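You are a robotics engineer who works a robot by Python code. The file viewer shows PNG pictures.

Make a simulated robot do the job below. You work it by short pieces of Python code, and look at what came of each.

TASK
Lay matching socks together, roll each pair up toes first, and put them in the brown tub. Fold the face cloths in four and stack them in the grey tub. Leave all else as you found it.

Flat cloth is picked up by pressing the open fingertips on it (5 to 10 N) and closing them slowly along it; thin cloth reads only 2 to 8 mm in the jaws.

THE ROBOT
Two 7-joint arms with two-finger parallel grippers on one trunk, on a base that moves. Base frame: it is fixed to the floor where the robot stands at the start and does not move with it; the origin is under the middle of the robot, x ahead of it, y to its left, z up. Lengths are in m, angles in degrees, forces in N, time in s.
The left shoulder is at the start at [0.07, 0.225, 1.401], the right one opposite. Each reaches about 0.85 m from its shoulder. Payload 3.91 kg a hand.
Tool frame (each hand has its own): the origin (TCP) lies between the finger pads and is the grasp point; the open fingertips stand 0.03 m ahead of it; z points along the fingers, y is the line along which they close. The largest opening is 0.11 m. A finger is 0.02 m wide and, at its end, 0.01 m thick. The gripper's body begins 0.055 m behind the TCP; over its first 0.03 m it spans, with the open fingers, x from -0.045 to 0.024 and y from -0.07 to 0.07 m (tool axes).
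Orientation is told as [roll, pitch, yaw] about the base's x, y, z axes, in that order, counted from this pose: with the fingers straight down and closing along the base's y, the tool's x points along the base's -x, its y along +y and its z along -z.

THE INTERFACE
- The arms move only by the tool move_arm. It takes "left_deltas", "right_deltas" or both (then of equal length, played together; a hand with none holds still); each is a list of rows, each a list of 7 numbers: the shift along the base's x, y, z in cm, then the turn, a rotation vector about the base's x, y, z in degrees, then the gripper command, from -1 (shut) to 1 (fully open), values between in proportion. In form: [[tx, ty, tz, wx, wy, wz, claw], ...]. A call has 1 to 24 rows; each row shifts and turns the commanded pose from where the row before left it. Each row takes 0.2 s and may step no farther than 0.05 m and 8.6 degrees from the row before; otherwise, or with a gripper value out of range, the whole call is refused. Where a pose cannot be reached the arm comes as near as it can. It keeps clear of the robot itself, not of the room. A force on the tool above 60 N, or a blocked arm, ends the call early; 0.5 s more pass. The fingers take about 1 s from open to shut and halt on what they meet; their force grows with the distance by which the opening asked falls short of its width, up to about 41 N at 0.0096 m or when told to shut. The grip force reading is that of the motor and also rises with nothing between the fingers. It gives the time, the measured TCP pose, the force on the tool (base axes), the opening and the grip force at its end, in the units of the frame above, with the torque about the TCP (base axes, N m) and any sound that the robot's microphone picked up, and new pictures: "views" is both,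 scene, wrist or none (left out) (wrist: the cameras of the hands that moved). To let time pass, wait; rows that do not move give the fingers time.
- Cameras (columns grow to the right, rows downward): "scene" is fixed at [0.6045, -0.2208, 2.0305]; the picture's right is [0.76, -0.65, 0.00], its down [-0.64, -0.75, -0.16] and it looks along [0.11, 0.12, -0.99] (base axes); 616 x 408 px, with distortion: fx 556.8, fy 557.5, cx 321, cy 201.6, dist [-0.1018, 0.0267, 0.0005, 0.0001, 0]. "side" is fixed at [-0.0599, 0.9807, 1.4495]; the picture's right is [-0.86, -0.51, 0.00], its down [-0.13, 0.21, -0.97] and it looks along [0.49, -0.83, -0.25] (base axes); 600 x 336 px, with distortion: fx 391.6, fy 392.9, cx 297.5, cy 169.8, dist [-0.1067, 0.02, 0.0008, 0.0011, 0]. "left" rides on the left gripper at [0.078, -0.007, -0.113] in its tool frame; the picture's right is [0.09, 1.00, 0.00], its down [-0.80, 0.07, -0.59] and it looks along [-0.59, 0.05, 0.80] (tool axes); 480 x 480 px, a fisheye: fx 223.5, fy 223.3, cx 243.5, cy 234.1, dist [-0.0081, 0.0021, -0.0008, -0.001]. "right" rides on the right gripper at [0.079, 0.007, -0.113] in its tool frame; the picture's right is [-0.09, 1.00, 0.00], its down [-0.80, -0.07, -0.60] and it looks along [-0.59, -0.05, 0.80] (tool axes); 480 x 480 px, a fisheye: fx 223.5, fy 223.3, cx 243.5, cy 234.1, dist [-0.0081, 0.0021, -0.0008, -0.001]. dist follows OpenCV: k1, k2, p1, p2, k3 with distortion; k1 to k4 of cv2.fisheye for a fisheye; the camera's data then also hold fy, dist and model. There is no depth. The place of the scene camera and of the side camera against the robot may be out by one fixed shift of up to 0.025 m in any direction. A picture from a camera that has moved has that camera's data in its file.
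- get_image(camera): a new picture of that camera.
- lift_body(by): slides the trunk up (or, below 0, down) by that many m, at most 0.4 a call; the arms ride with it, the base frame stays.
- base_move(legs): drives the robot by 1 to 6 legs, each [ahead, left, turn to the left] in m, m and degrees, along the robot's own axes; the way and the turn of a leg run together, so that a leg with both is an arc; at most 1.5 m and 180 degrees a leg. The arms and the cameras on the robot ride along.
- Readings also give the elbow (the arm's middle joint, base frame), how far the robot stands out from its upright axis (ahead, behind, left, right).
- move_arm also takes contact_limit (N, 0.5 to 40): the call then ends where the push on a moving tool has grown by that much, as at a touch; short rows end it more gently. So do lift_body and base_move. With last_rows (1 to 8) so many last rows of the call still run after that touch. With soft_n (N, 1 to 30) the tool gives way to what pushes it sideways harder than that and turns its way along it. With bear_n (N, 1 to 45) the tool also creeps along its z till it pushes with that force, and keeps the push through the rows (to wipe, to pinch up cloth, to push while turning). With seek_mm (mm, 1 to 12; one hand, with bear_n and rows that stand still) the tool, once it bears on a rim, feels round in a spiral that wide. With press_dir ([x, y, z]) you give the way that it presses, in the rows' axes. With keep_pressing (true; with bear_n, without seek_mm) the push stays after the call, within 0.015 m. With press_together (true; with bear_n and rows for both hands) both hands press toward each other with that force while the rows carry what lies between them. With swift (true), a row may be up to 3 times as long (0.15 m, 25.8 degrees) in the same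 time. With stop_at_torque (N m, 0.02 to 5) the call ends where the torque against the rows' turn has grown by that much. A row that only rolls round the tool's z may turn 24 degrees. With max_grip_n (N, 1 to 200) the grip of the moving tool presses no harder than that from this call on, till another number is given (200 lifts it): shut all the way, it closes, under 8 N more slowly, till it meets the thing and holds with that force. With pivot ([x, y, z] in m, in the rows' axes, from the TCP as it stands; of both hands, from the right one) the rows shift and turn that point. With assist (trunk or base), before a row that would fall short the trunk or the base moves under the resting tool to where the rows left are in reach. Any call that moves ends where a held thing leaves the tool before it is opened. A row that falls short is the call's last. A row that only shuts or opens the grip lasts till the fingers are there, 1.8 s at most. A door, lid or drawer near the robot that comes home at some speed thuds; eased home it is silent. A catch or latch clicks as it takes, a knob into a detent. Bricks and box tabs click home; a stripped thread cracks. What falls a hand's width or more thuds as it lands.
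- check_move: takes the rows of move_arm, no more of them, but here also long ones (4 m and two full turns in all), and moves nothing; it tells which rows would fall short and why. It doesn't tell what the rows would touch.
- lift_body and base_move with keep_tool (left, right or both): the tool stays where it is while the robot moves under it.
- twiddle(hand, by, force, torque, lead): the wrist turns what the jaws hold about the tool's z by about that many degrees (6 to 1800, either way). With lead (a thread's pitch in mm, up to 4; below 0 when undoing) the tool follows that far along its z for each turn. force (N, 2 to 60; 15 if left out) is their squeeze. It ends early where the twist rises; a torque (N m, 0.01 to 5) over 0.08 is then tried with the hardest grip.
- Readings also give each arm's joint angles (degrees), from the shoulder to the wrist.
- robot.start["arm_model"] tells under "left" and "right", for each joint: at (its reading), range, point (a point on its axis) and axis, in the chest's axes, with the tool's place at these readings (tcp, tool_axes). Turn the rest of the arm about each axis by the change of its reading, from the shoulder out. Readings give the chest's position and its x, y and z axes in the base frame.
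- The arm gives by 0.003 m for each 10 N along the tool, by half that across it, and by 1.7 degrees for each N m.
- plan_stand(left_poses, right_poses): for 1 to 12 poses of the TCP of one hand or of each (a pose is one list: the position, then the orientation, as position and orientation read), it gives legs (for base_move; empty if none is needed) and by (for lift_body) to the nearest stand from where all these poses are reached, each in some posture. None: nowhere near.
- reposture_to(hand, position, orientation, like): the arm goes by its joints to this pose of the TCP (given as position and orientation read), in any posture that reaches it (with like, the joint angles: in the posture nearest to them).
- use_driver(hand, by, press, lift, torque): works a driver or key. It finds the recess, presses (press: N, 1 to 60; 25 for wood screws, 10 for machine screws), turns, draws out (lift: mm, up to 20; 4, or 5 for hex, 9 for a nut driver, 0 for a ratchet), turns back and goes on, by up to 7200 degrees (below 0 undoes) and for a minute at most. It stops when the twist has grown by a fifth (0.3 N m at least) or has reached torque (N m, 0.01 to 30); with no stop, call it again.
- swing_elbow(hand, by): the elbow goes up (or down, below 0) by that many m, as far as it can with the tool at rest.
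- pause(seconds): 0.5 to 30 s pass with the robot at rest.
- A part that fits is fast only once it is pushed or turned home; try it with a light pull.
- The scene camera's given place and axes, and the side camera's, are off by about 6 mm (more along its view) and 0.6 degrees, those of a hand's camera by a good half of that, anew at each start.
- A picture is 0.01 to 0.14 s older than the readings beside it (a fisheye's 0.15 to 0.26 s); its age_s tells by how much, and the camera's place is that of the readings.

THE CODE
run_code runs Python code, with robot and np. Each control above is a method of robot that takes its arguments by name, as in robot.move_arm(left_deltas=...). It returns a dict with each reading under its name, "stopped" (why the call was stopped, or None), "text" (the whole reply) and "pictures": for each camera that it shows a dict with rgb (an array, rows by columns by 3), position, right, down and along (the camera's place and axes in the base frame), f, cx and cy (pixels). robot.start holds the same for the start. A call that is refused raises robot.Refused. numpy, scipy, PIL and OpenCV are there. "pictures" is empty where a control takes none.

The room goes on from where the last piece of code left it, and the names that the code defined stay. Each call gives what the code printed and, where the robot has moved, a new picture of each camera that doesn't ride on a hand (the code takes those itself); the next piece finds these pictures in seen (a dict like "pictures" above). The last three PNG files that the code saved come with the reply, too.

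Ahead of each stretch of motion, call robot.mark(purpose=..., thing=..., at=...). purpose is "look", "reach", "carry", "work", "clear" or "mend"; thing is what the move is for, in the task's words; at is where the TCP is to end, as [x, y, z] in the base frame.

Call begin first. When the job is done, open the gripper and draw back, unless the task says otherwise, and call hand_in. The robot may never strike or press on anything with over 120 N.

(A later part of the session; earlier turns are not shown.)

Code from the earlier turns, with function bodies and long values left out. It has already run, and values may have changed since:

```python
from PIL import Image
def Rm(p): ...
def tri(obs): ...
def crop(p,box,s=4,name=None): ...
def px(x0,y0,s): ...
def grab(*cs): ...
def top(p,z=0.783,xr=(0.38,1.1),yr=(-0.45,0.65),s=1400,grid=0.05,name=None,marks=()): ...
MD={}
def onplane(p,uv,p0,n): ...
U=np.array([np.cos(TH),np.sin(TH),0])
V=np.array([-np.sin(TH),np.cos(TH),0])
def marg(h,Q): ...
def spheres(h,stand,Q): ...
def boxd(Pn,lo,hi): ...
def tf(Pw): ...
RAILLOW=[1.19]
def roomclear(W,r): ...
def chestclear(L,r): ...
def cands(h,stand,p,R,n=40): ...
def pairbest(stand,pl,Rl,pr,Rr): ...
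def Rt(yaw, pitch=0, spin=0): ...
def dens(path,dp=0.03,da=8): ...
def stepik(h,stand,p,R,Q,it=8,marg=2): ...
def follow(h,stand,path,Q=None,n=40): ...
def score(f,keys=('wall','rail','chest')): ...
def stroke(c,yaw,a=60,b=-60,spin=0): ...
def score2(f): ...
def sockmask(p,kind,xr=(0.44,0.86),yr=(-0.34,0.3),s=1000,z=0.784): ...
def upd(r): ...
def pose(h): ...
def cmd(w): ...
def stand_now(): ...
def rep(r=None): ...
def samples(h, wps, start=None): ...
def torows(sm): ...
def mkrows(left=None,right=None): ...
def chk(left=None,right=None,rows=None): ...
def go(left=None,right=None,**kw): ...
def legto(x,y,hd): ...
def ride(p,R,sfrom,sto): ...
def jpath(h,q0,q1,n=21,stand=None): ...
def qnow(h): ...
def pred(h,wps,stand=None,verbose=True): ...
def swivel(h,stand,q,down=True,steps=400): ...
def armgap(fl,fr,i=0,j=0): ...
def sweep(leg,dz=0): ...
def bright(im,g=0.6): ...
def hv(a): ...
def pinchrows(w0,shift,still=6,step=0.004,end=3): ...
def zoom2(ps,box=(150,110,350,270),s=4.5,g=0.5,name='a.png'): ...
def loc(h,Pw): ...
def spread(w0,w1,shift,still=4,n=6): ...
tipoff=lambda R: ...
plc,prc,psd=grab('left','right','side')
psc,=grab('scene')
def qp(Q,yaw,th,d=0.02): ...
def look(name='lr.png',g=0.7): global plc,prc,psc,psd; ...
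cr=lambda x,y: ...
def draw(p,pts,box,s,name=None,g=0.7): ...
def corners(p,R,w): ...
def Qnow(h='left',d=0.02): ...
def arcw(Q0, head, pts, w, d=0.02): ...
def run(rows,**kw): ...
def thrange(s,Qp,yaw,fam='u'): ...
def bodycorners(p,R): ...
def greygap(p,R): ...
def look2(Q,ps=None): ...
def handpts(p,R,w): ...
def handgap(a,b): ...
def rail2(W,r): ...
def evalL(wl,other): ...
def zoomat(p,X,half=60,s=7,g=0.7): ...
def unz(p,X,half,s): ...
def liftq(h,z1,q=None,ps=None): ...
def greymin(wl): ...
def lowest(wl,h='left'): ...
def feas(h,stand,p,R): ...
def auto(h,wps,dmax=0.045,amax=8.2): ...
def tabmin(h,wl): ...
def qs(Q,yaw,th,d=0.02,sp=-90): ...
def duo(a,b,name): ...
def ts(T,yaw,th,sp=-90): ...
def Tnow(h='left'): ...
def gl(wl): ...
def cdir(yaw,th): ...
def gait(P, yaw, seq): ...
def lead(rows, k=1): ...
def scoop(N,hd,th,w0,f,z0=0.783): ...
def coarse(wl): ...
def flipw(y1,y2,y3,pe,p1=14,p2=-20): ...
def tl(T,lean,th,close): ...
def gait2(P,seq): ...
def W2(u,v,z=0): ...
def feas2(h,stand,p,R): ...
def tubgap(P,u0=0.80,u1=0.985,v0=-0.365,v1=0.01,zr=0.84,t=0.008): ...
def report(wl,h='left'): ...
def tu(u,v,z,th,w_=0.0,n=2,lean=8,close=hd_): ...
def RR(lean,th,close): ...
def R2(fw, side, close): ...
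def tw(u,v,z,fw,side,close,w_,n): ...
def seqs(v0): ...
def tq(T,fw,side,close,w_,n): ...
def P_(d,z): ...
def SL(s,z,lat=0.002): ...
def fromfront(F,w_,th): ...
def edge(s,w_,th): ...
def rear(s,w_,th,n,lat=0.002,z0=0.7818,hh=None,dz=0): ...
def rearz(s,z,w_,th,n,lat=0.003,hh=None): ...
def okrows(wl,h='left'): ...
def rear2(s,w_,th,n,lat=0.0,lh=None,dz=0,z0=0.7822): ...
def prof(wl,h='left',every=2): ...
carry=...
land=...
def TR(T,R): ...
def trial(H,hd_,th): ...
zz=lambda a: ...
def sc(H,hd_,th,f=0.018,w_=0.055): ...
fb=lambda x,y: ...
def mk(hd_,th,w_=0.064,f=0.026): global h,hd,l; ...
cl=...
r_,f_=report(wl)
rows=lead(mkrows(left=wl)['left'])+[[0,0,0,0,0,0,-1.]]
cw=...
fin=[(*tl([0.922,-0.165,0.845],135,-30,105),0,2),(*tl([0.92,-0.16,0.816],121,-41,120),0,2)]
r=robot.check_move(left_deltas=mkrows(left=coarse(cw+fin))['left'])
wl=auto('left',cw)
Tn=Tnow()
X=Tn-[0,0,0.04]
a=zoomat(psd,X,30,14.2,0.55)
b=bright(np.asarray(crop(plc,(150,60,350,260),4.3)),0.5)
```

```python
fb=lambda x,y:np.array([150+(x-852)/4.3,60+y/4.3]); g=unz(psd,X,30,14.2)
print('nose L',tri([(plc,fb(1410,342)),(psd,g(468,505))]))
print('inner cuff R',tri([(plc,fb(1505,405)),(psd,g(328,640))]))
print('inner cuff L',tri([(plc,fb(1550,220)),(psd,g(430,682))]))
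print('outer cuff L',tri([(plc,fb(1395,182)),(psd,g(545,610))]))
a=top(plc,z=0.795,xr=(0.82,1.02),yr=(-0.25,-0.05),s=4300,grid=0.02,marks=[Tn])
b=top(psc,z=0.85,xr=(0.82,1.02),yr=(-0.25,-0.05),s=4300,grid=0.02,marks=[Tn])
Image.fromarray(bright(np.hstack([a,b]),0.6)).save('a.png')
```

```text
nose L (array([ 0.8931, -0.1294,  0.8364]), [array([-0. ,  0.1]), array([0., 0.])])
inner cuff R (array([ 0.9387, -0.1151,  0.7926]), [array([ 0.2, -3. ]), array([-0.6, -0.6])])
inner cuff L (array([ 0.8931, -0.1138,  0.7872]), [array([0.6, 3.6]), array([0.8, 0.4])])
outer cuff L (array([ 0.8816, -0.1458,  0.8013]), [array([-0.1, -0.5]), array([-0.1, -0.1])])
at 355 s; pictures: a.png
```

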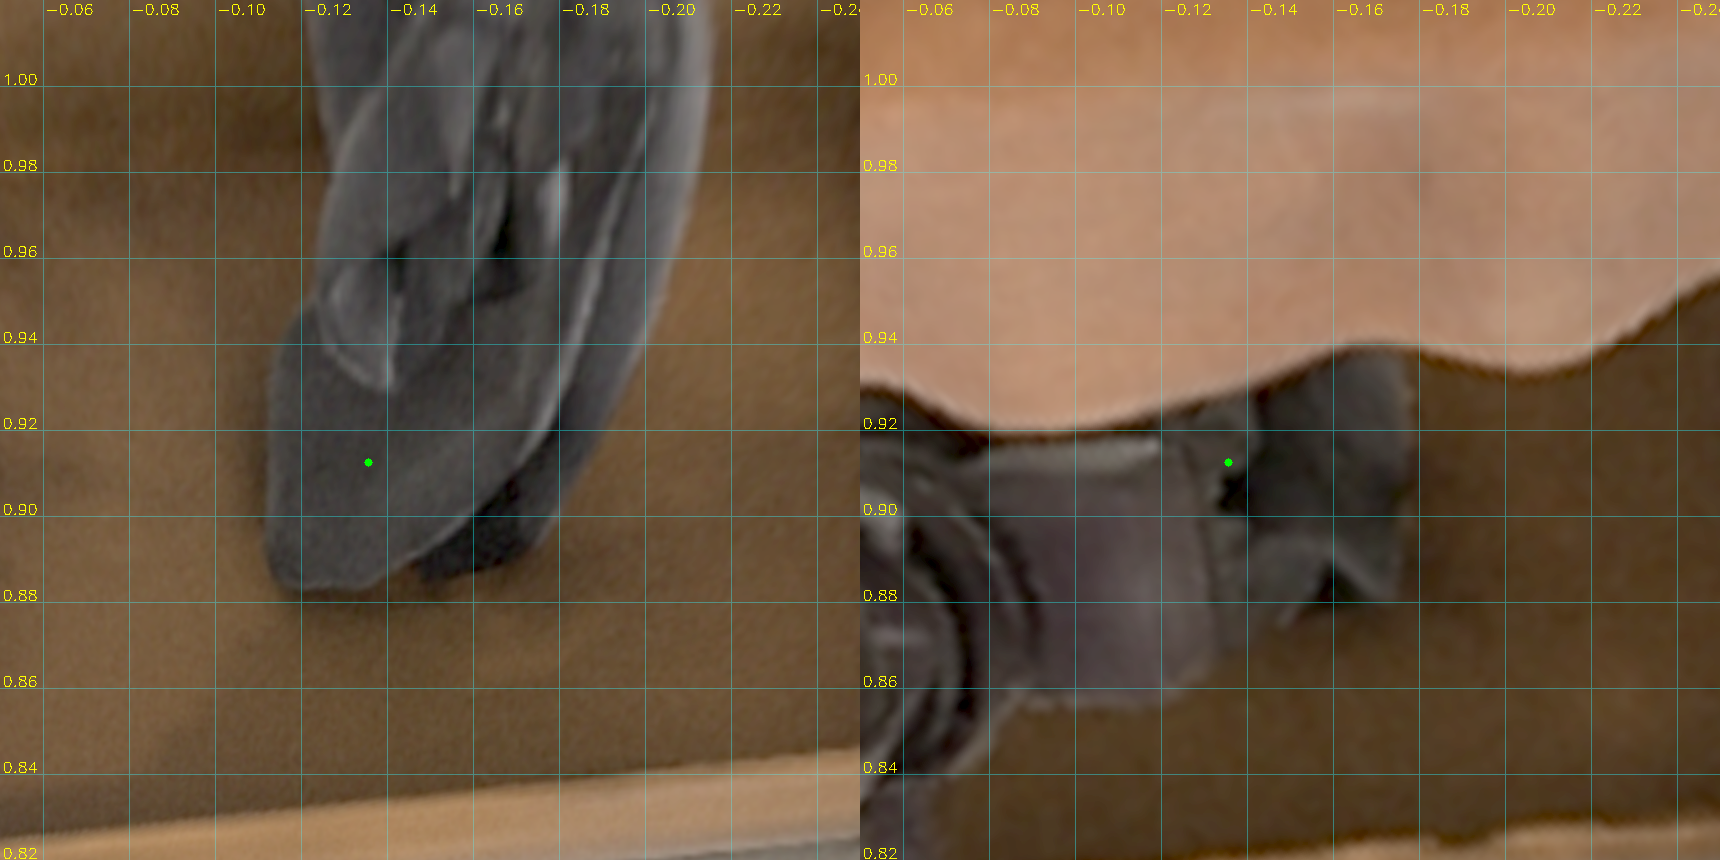

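```python
def redgap(wl): return round(min(float(boxd(handpts(*s),[0.865,-0.04,0.78],[0.965,0.06,0.832]).min()) for s in samples('left',wl)),3)
for lh,th,cl_ in [(121,-42,112),(112,-44,106),(105,-45,102),(116,-47,110)]:
    fin=[(*tl([0.914,-0.165,0.874],138,-33,94),0,2),(*tl([0.917,-0.197,0.85],lh+10,-28,cl_-10),0,2),(*tl([0.917,-0.194,0.836],lh+5,-33,cl_-5),0,2),(*tl([0.91,-0.165,0.816],lh,th,cl_),0,3)]
    wl=auto('left',fin); print(lh,th,cl_,'red',redgap(wl)); report(wl)
```

```text
121 -42 112 red 0.01
pred left err 0.0000 [ 48.  21. -83.  61. -21.  -9. 139.] el [0.65 0.21 1.16] {'wall': 0.116, 'rail': -0.005, 'postL': 0.22, 'back': 0.155, 'grey': 0.237, 'brown': -0.014, 'chest': 0.106}
 grey 0.349 tub 0.017 rail 0.008 hand 0.122 low 0.807 rows 9
check: every row is in reach
112 -44 106 red 0.007
pred left err 0.0000 [ 49.  20. -82.  56. -24.   1. 133.] el [0.66 0.2  1.16] {'wall': 0.119, 'rail': -0.009, 'postL': 0.22, 'back': 0.15, 'grey': 0.24, 'brown': -0.015, 'chest': 0.107}
 grey 0.337 tub 0.028 rail 0.004 hand 0.122 low 0.807 rows 9
check: every row is in reach
105 -45 102 red 0.007
pred left err 0.0000 [ 50.  18. -81.  50. -29.   9. 129.] el [0.66 0.19 1.17] {'wall': 0.121, 'rail': -0.014, 'postL': 0.22, 'back': 0.142, 'grey': 0.248, 'brown': -0.016, 'chest': 0.107}
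 grey 0.334 tub 0.039 rail -0.002 hand 0.122 low 0.807 rows 9
check: every row is in reach
116 -47 110 red 0.005
pred left err 0.0000 [ 46.  22. -82.  59. -19.  -1. 135.] el [0.65 0.21 1.16] {'wall': 0.118, 'rail': -0.005, 'postL': 0.22, 'back': 0.151, 'grey': 0.23, 'brown': -0.019, 'chest': 0.107}
 grey 0.332 tub 0.018 rail 0.007 hand 0.122 low 0.807 rows 9
check: every row is in reach
at 355 s; pictures: scene, side
```

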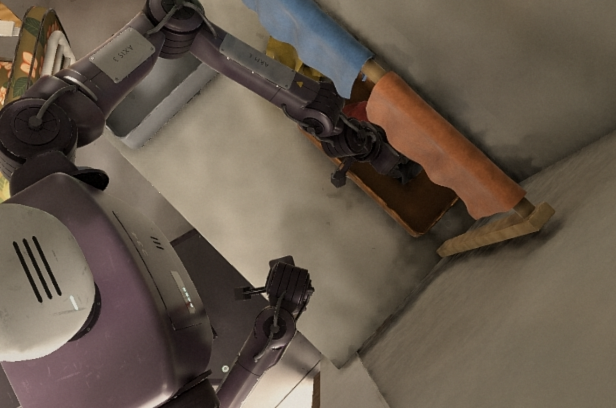

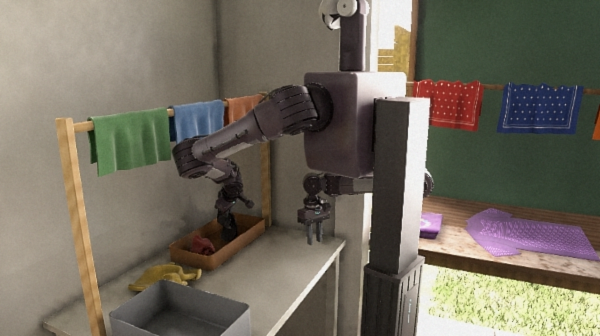

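```python
fin=[(*tl([0.915,-0.172,0.876],138,-33,94),0,2),(*tl([0.919,-0.212,0.853],122,-28,96),0,3),(*tl([0.919,-0.212,0.838],117,-33,99),0,2)]
wl=auto('left',fin); r_,f_=report(wl); assert 'every row' in r_['text']
robot.mark(purpose='carry',thing='black pair of socks: land the cuffs in the brown tub',at=wl[-1][0].round(3).tolist())
go(left=wl); look()
Tn=Tnow(); print(Tn); X=Tn-[0,0,0.02]
a=top(plc,z=0.792,xr=(0.82,1.02),yr=(-0.31,-0.11),s=4300,grid=0.02,marks=[Tn]); b=bright(np.asarray(crop(plc,(150,60,350,260),4.3)),0.5)
Image.fromarray(np.hstack([bright(a,0.6)[:850],b[:850]])).save('a.png')
```

```text
pred left err 0.0000 [ 57.   9. -85.  48. -36.  -9. 134.] el [0.68 0.14 1.19] {'wall': 0.104, 'rail': -0.01, 'postL': 0.22, 'back': 0.15, 'grey': 0.284, 'brown': 0.013, 'chest': 0.101}
 grey 0.363 tub 0.036 rail 0.003 hand 0.122 low 0.83 rows 7
check: every row is in reach
  text: ["left joints allow a turn about the tool's z of: [360.0, -110.0]", 'stops so far: 1, the hardest at 101 N']
  left [0.9114, -0.1971, 0.8626] [-31.8, -9.5, 11.7] F [-1.7, 0.6, 1.9] w 0.0082 g 41.2 q [57.2, 10.7, -84.8, 51.1, -35.7, -9.9, 133.8] el [0.681, 0.144, 1.19]
  right [0.5462, -0.183, 0.8699] [-0.2, 4.0, -24.8] F [-0.2, 0.0, 0.5] w 0.0299 g 0.1 q [-27.5, 10.1, -25.5, 119.1, -15.9, -93.1, 57.7] el [0.22, -0.312, 1.079]
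  t 356.5 stand (0.3175, -0.0522, -10.1, 1.3503)
[ 0.9187 -0.2117  0.8375]
at 357 s; pictures: scene, side, lr.png, a.png
```

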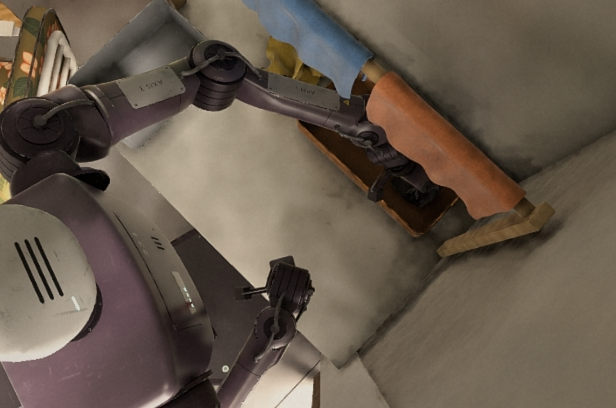

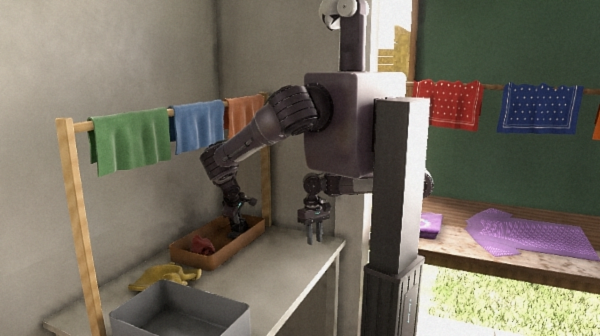

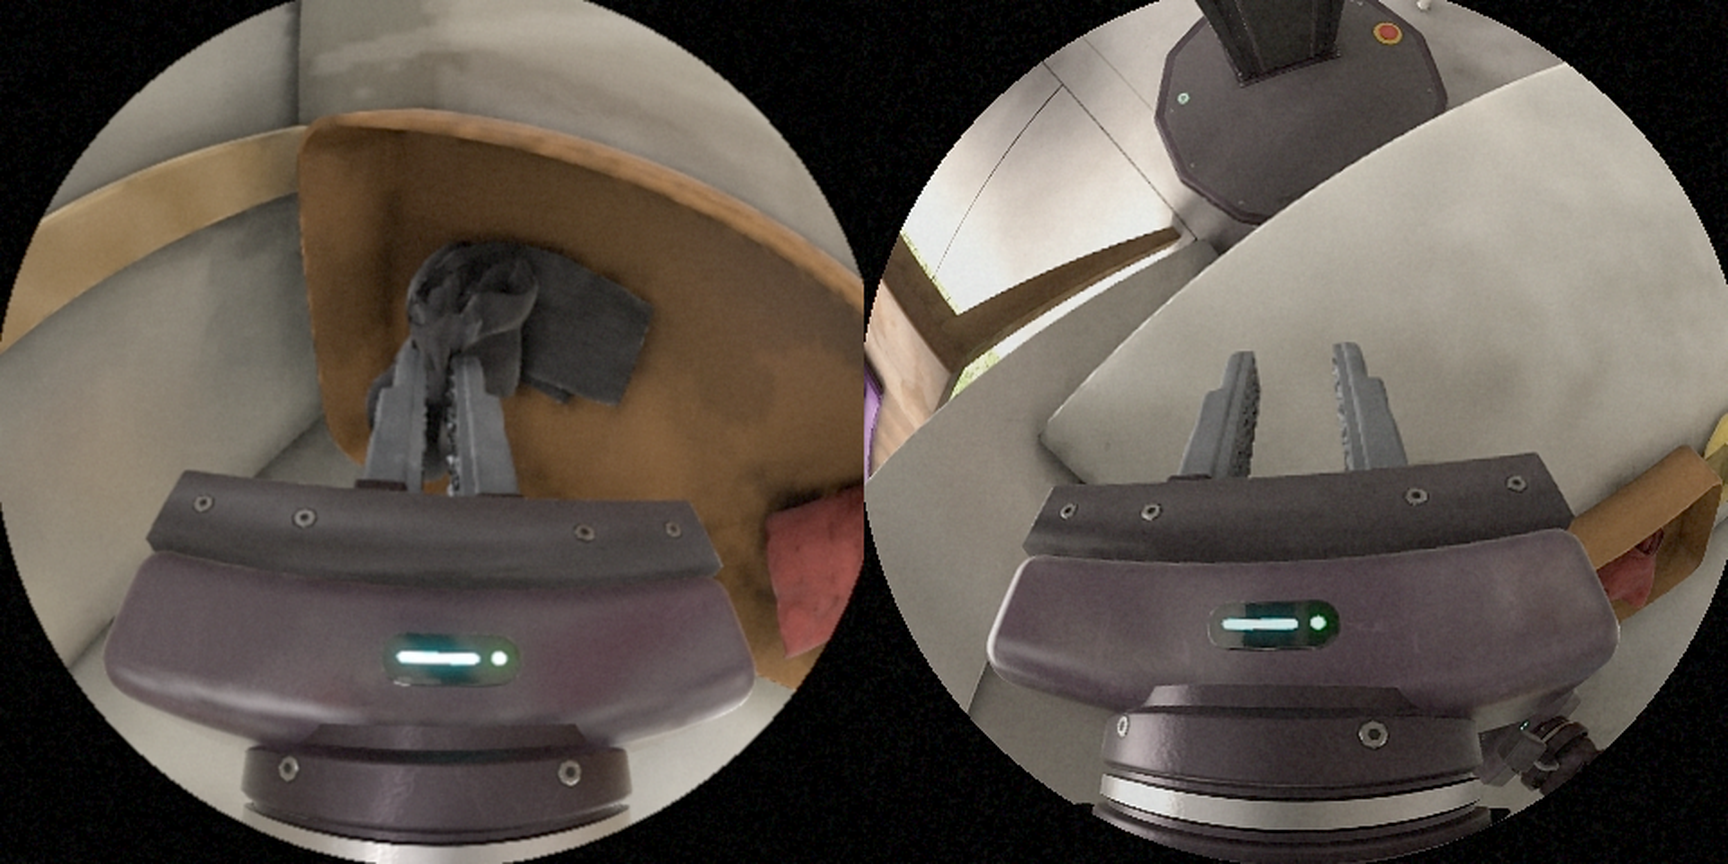

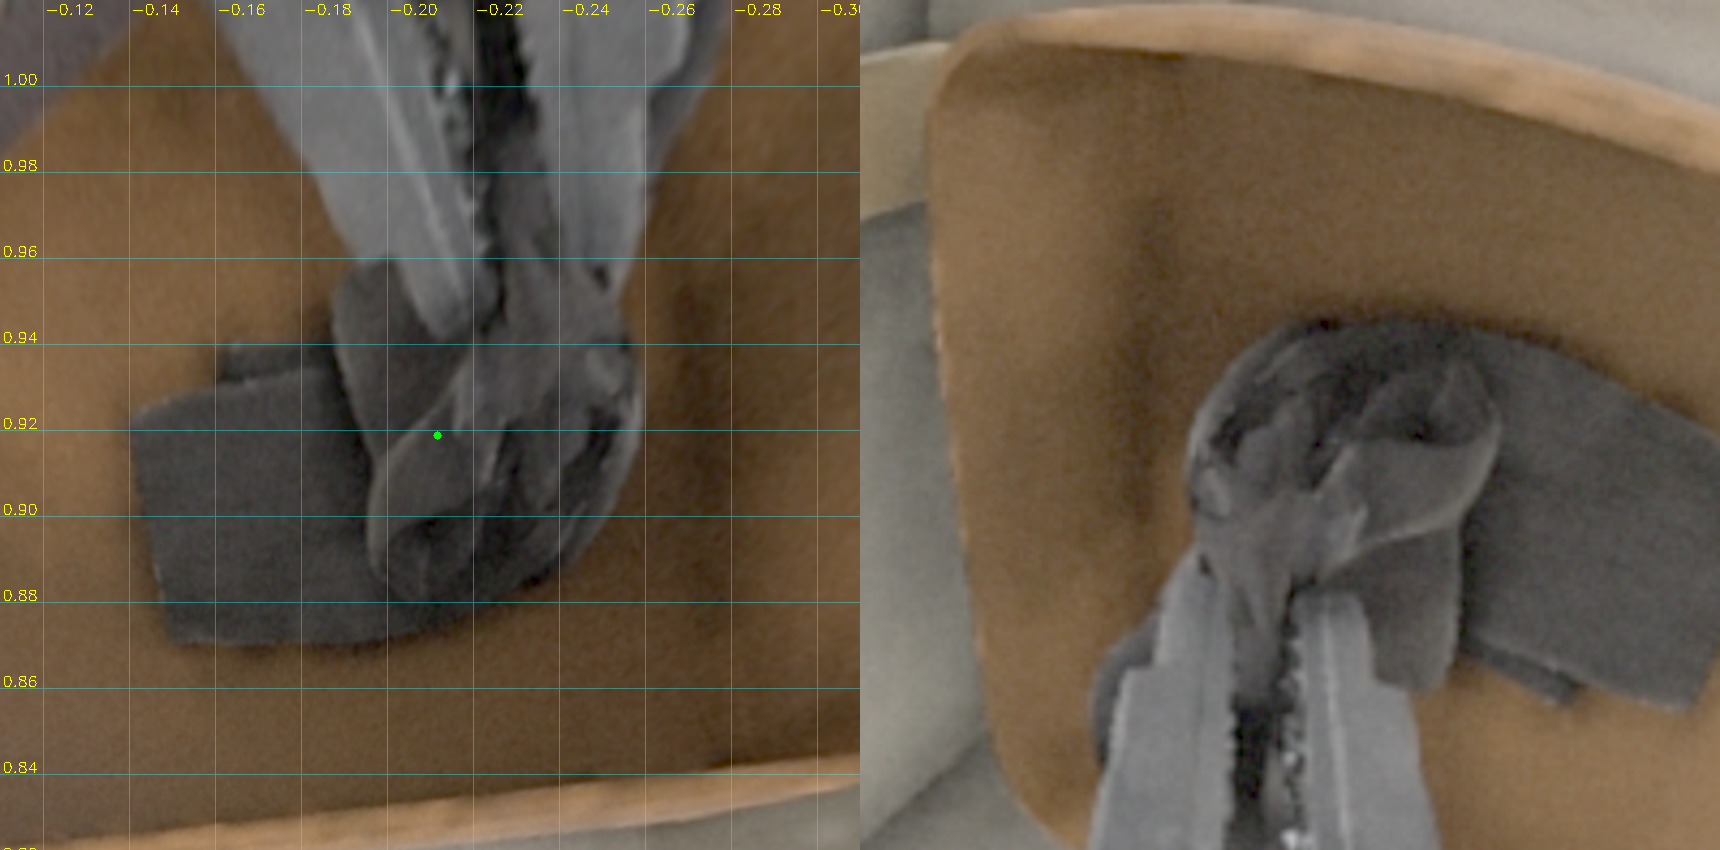

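```python
fin=[(*tl([0.915,-0.2,0.825],114,-40,102),0,2),(*tl([0.911,-0.185,0.815],112,-48,104),0,2)]
wl=auto('left',fin); r_,f_=report(wl); print(redgap(wl)); assert 'every row' in r_['text']
robot.mark(purpose='work',thing='black pair of socks: last turn of the roll, onto its cuffs in the brown tub',at=wl[-1][0].round(3).tolist())
go(left=wl); look()
Tn=Tnow(); print(Tn); X=Tn-[0,0,0.02]
a=top(psc,z=0.805,xr=(0.82,1.02),yr=(-0.31,-0.11),s=4300,grid=0.02,marks=[Tn]); b=bright(np.asarray(crop(plc,(150,80,350,280),4.3)),0.5)
Image.fromarray(np.hstack([bright(a,0.5)[:850],b[:850]])).save('a.png')
```

```text
pred left err 0.0000 [ 47.  18. -82.  53. -20.   4. 130.] el [0.65 0.19 1.16] {'wall': 0.117, 'rail': 0.011, 'postL': 0.278, 'back': 0.15, 'grey': 0.237, 'brown': -0.022, 'chest': 0.101}
 grey 0.346 tub 0.027 rail 0.023 hand 0.153 low 0.805 rows 4
check: every row is in reach
0.015
  text: ["left joints allow a turn about the tool's z of: [350.0, -110.0]", 'stops so far: 1, the hardest at 101 N']
  left [0.9029, -0.1636, 0.8358] [-47.4, -6.3, 16.7] F [-0.5, 0.0, 1.8] w 0.0082 g 40.8 q [47.8, 19.7, -82.6, 55.3, -19.5, 2.8, 130.8] el [0.654, 0.196, 1.159]
  right [0.5462, -0.1823, 0.87] [-0.2, 4.0, -24.8] F [-0.4, 0.1, 0.7] w 0.0299 g 0.0 q [-27.5, 10.1, -25.4, 118.9, -15.9, -93.0, 57.7] el [0.22, -0.312, 1.08]
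  t 357.7 stand (0.3176, -0.0523, -10.1, 1.3513)
[ 0.9114 -0.1841  0.8156]
at 358 s; pictures: scene, side, lr.png, a.png
```

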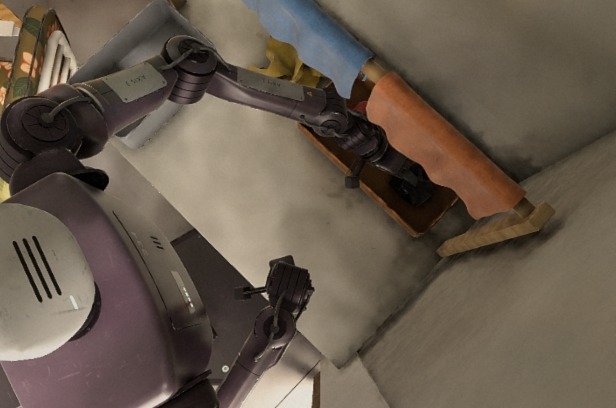

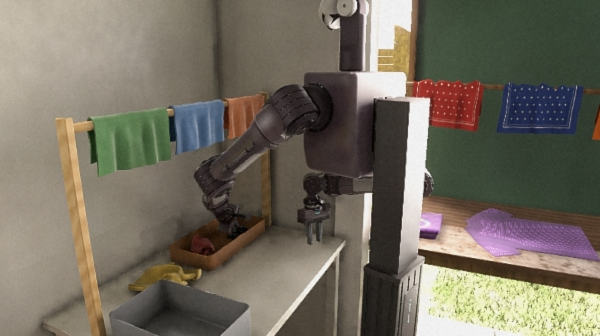

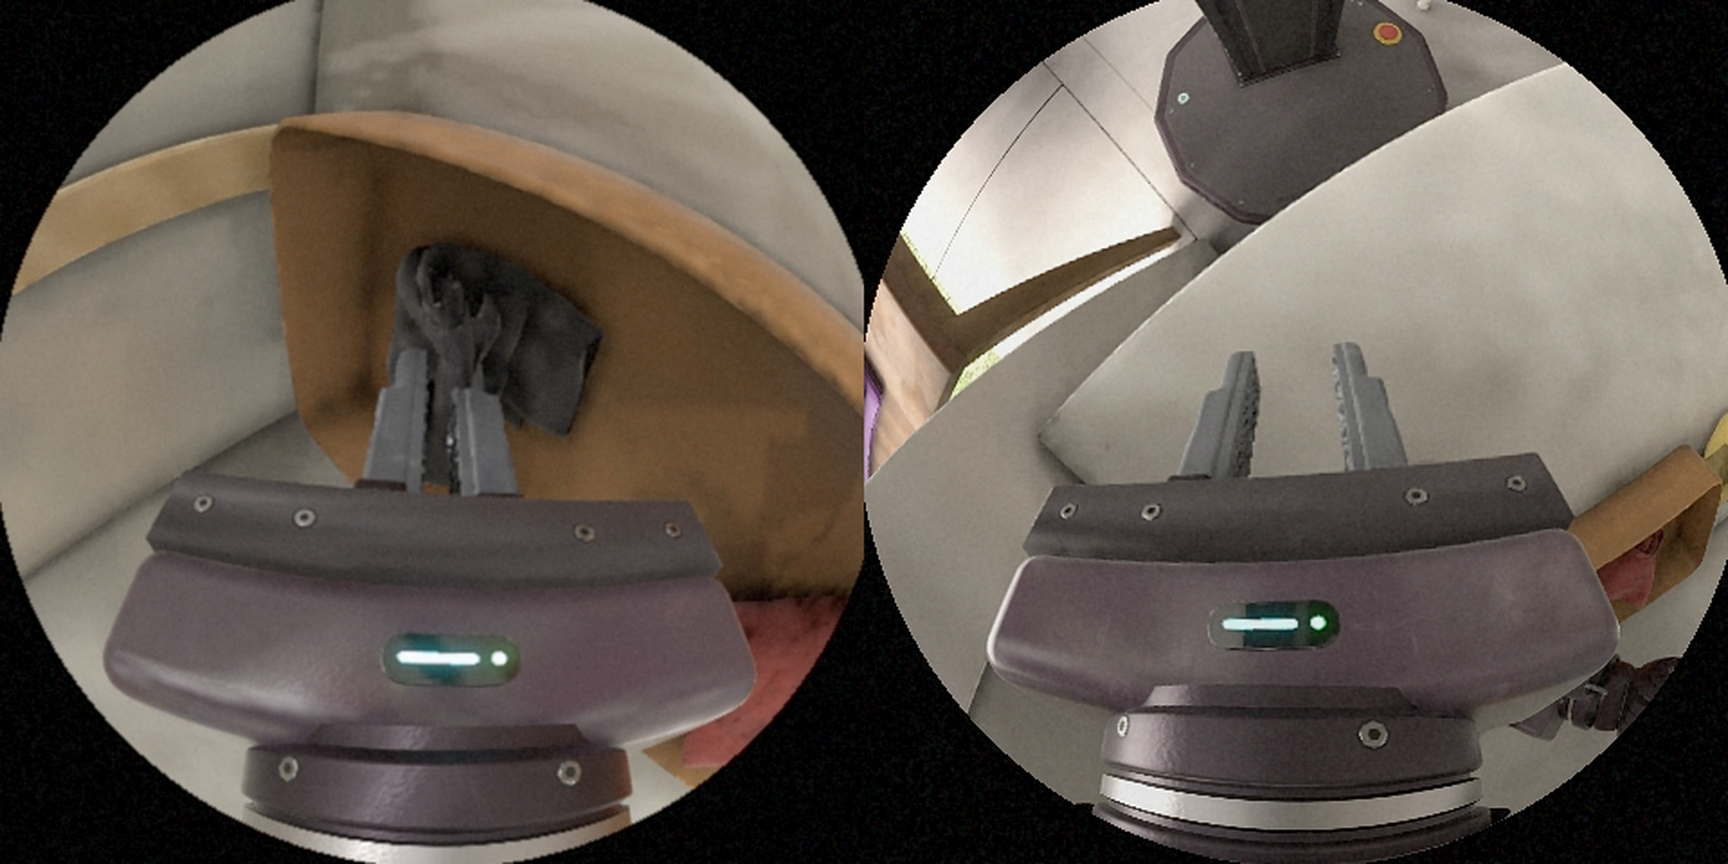

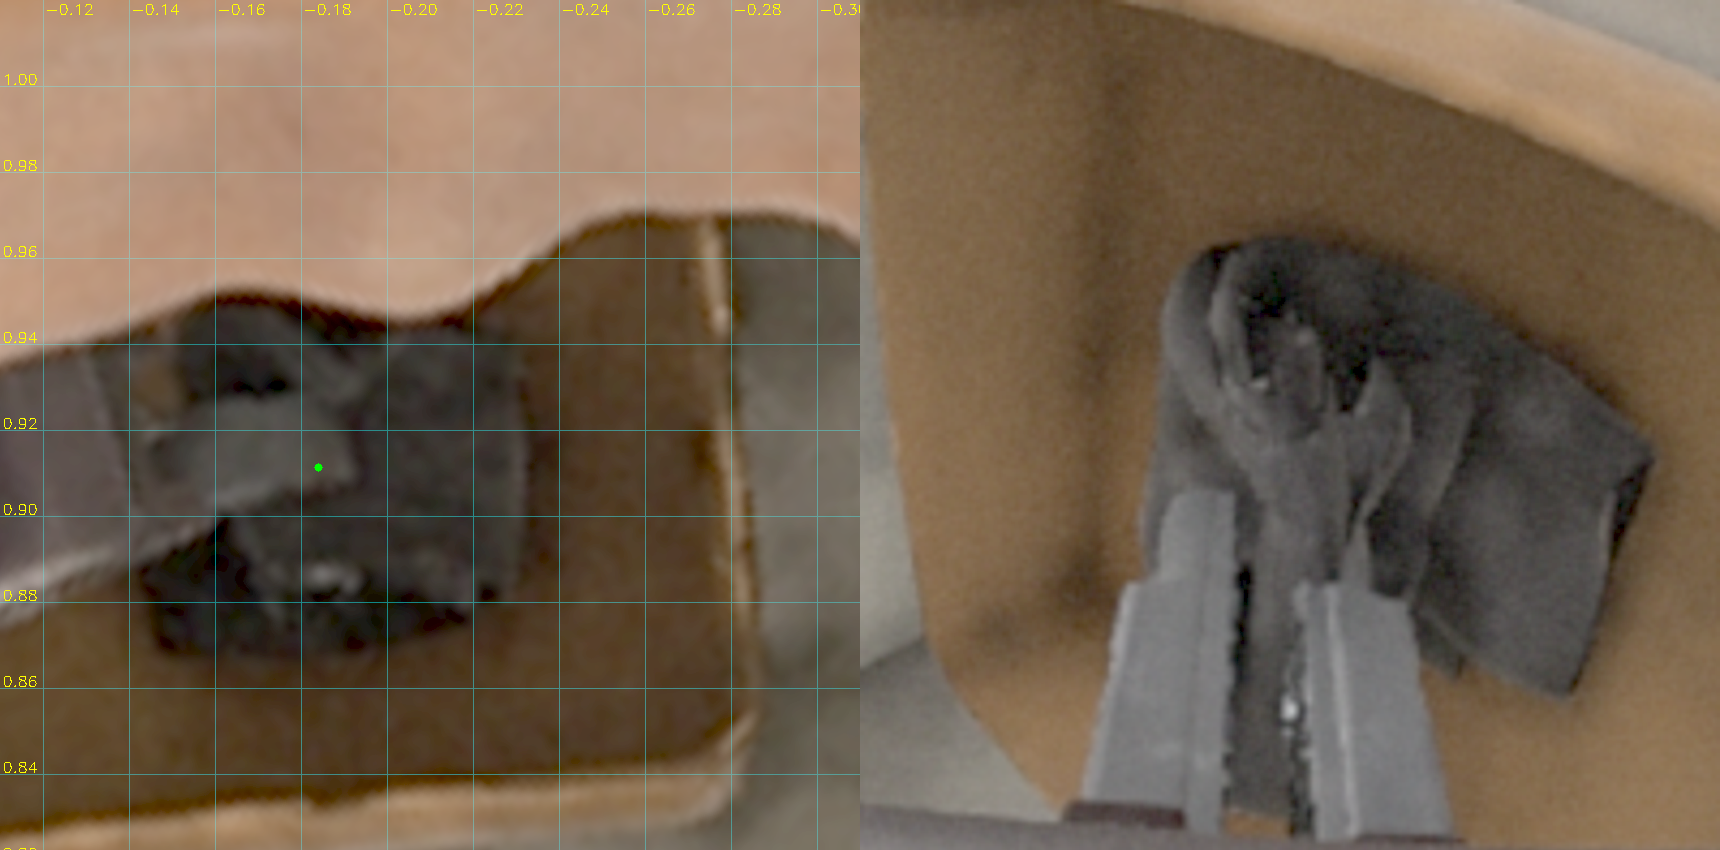

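```python
p1,R1=tl([0.909,-0.174,0.8135],112,-48,104)
w=[(p1,R1,0,1),(p1,R1,0.021,1),(p1,R1,0.021,2),(p1-0.042*R1[:,2]+[0,0,0.004],R1,0.022,3),(*tl([0.885,-0.125,0.89],128,-44,102),0.025,2)]
wl=auto('left',w); r_,f_=report(wl); print(redgap(wl)); assert 'every row' in r_['text']
robot.mark(purpose='clear',thing='black pair of socks in the brown tub',at=wl[-1][0].round(3).tolist())
go(left=wl); look()
Tn=Tnow(); print(Tn); X=np.array([0.91,-0.19,0.805])
a=top(psc,z=0.805,xr=(0.82,1.02),yr=(-0.31,-0.11),s=4300,grid=0.02); b=zoomat(plc,X,55,7.8,0.5)
Image.fromarray(np.hstack([bright(a,0.5)[:850],b[:850]])).save('a.png')
```

```text
pred left err 0.0000 [ 49.  37. -83.  88. -20. -22. 132.] el [0.64 0.29 1.19] {'wall': 0.172, 'rail': 0.036, 'postL': 0.192, 'back': 0.155, 'grey': 0.229, 'brown': -0.023, 'chest': 0.113}
 grey 0.311 tub 0.025 rail 0.048 hand 0.118 low 0.796 rows 9
check: every row is in reach
0.006
  text: ["left joints allow a turn about the tool's z of: [340.0, -110.0]", 'stops so far: 1, the hardest at 101 N']
  left [0.8716, -0.1085, 0.9122] [-41.3, -17.2, 18.8] F [0.0, -0.8, 2.0] w 0.0252 g 0.1 q [49.0, 38.7, -82.4, 89.3, -20.2, -21.6, 132.5] el [0.642, 0.289, 1.192]
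  right [0.5462, -0.1823, 0.8701] [-0.2, 4.0, -24.8] F [0.0, 0.2, 0.4] w 0.0299 g 0.2 q [-27.5, 10.1, -25.4, 118.9, -15.9, -93.0, 57.7] el [0.22, -0.312, 1.08]
  t 360.7 stand (0.3176, -0.0523, -10.1, 1.3512)
[ 0.8843 -0.1251  0.8907]
at 361 s; pictures: scene, side, lr.png, a.png
```

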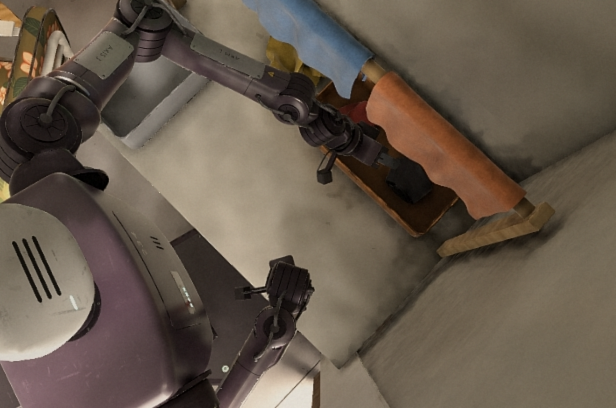

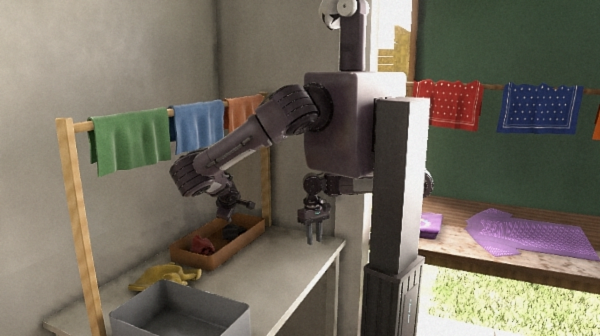

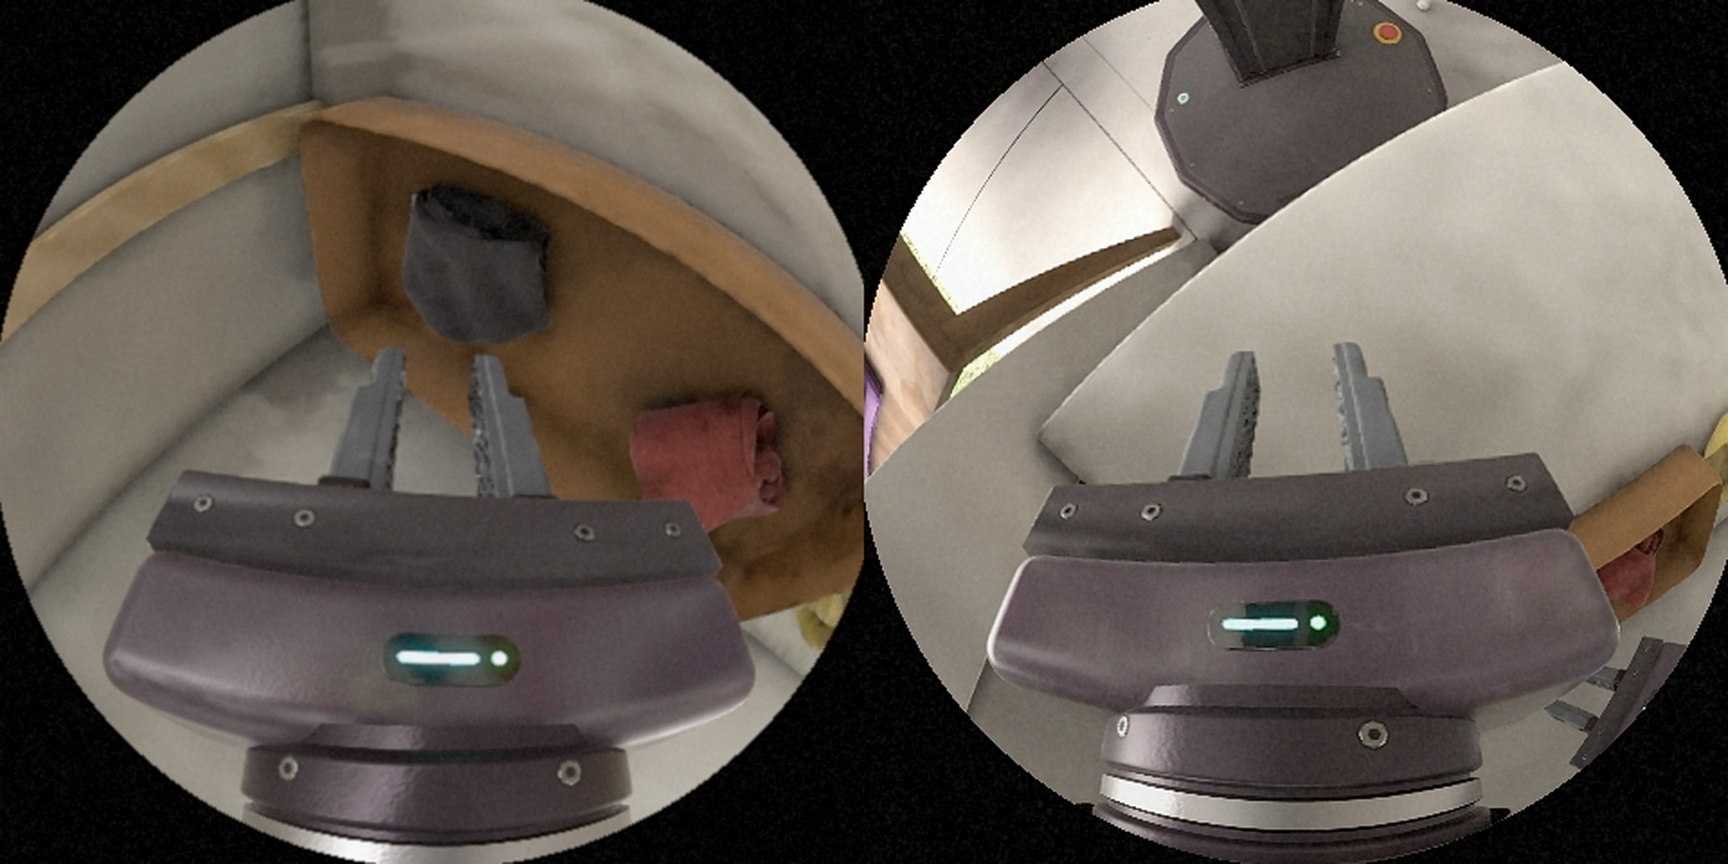

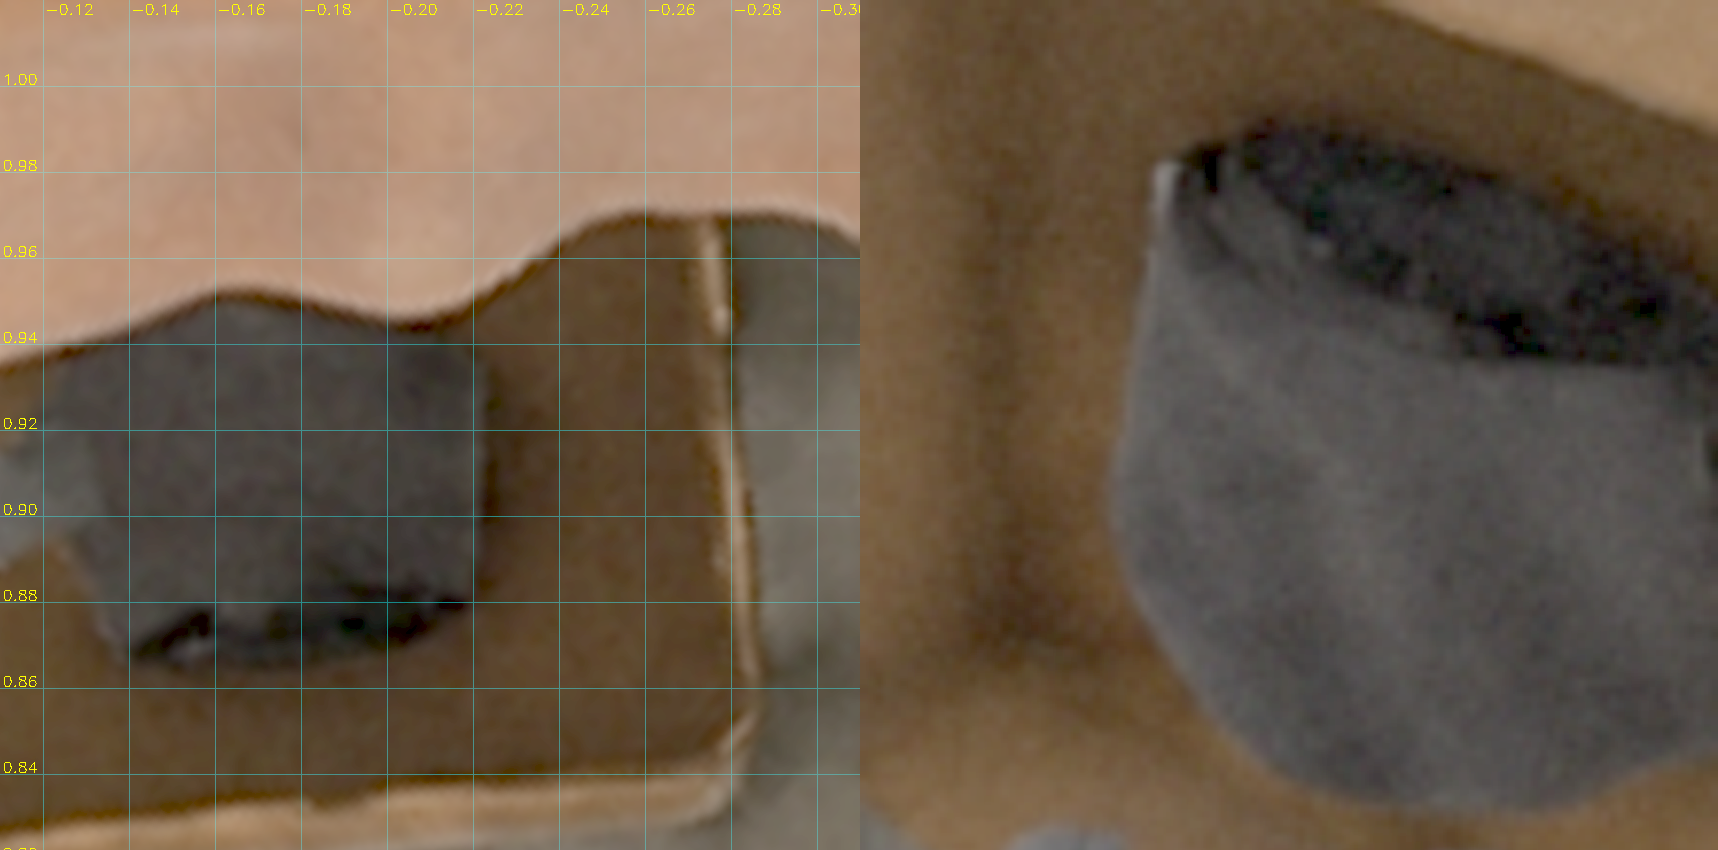

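```python
print(RAILLOW, MD['right']['lim'].round(2)*57.3)
def avg(c,n=6):
    ps=[grab(c)[0] for _ in range(n)]; p=dict(ps[0]); p['rgb']=np.mean([np.asarray(q['rgb'],float) for q in ps],0).round().astype(np.uint8); return p
psd=avg('side'); psc=avg('scene')
Image.fromarray(bright(np.asarray(crop(psd,(50,80,290,200),7)),0.8)).save('a.png')
Image.fromarray(np.hstack([bright(np.asarray(crop(psc,(230,0,400,130),6)),0.8),bright(np.asarray(crop(psd,(120,230,215,325),8.22)),0.8)[:780]])).save('b.png')
```

```text
[1.19] [[ -65.895  170.181]
 [ -22.92   147.261]
 [-147.261  147.261]
 [   1.719  143.823]
 [ -84.231   84.231]
 [-115.173  115.173]
 [-171.9    171.9  ]]
at 361 s; pictures: a.png, b.png
```

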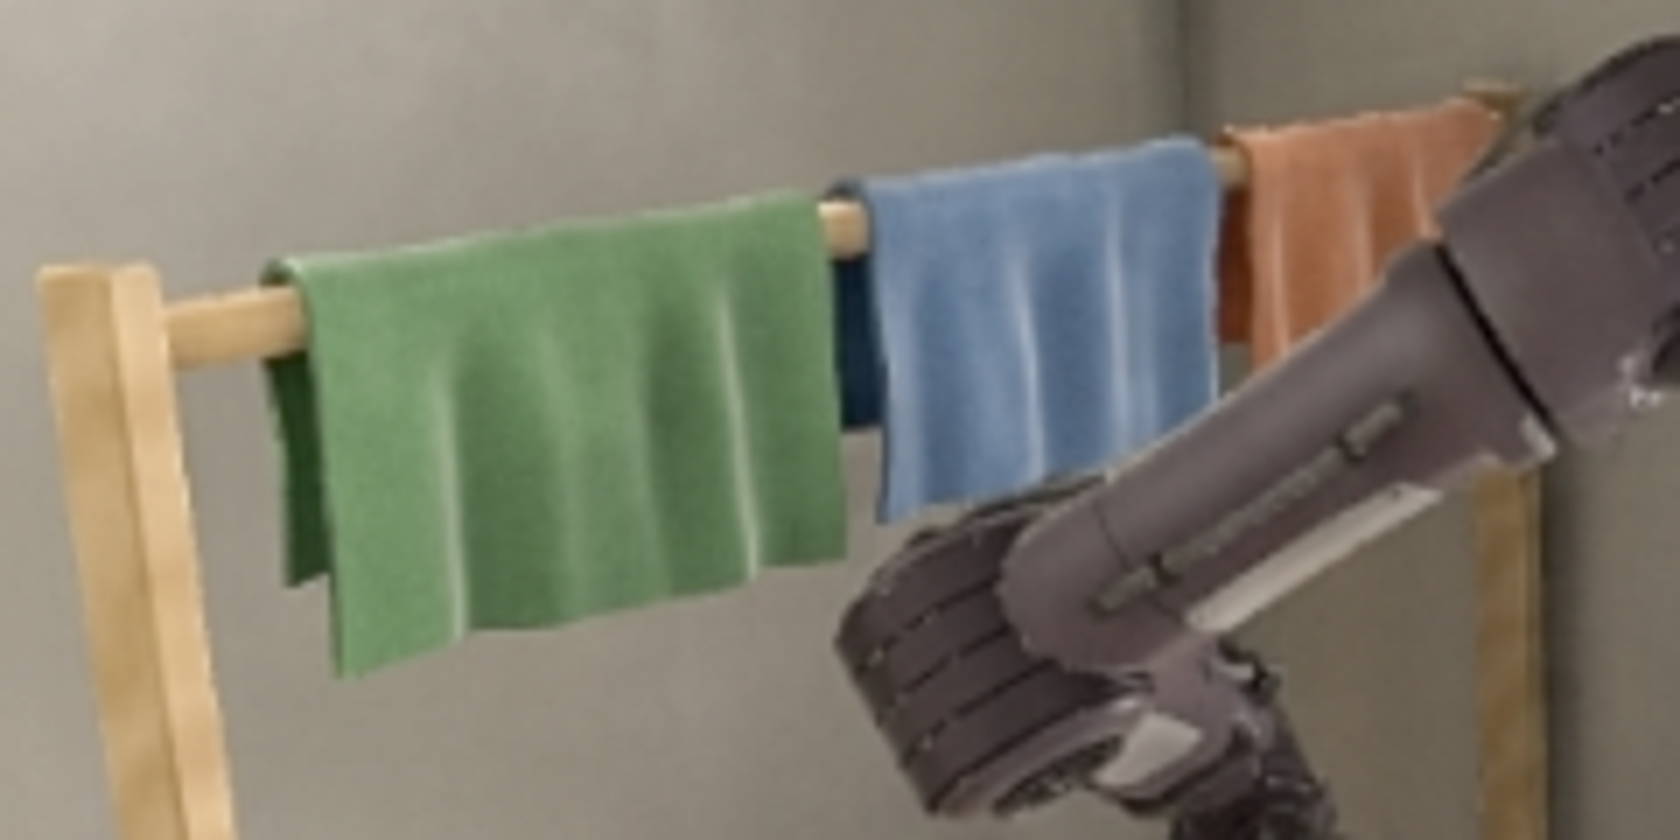

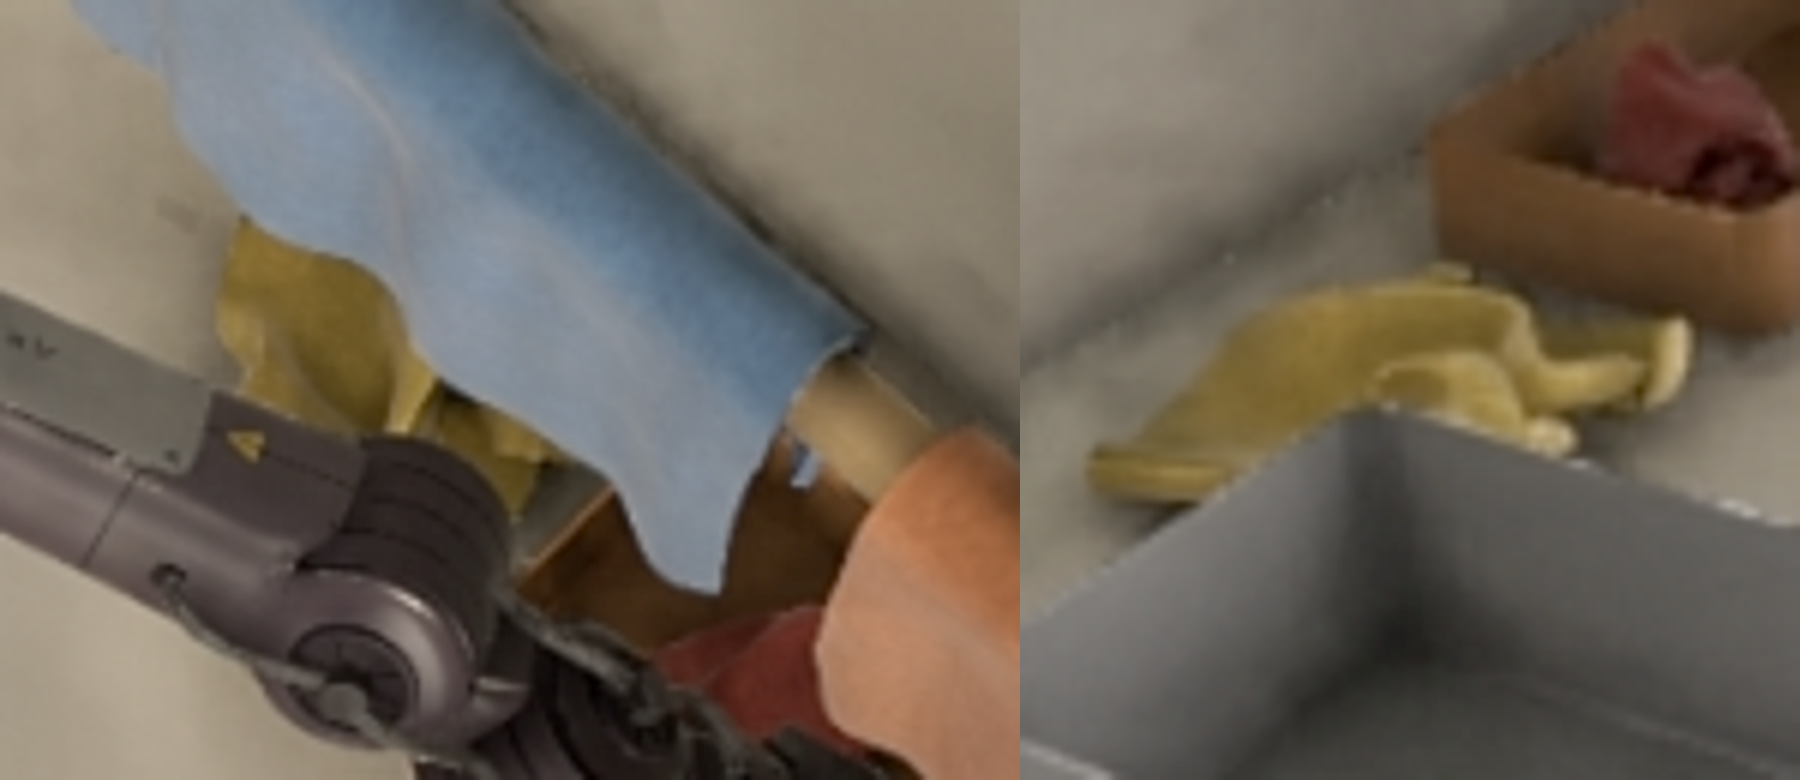

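```python
f=px(50,80,7)
def onu(p,uv,u0): return tf(onplane(p,uv,U*u0,U))[0]
def onv(p,uv,v0): return tf(onplane(p,uv,V*v0,V))[0]
for nm,uv,u0 in [('g top L',(280,260),0.825),('g frontL',(338,678),0.803),('g backL',(290,585),0.847),('g frontR',(846,556),0.807),('g topR',(800,190),0.825),('b topL',(845,180),0.825),('b frontL',(882,522),0.812),('b backL',(846,430),0.847),('b topR',(1185,136),0.825),('o topL',(1228,131),0.825),('o backL',(1225,342),0.847),('o topR',(1470,97),0.825),('rail top',(230,296),0.825),('rail bot',(230,362),0.825)]:
    print(nm,onu(psd,f(*uv),u0).round(3))
for nm,P_ in [('gR',(0.789,0.231)),('bL',(0.797,0.205)),('bR',(0.823,-0.036)),('oL',(0.8315,-0.067)),('oR',(0.844,-0.306))]: print(nm,tf(np.array([*P_,1.205])).round(3))
```

```text
g top L [0.825 0.38  1.35 ]
g frontL [0.803 0.394 1.216]
g backL [0.847 0.376 1.238]
g frontR [0.807 0.148 1.203]
g topR [0.825 0.139 1.348]
b topL [0.825 0.112 1.35 ]
b frontL [0.812 0.12  1.211]
b backL [0.847 0.099 1.243]
b topR [ 0.825 -0.123  1.349]
o topL [ 0.825 -0.158  1.349]
o backL [ 0.847 -0.179  1.24 ]
o topR [ 0.825 -0.396  1.35 ]
rail top [0.825 0.4   1.341]
rail bot [0.825 0.403 1.32 ]
gR [0.809 0.144 1.205]
bL [0.814 0.118 1.205]
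bR [ 0.814 -0.125  1.205]
oL [ 0.819 -0.156  1.205]
oR [ 0.806 -0.395  1.205]
at 361 s; pictures: none, as the robot has not moved
```

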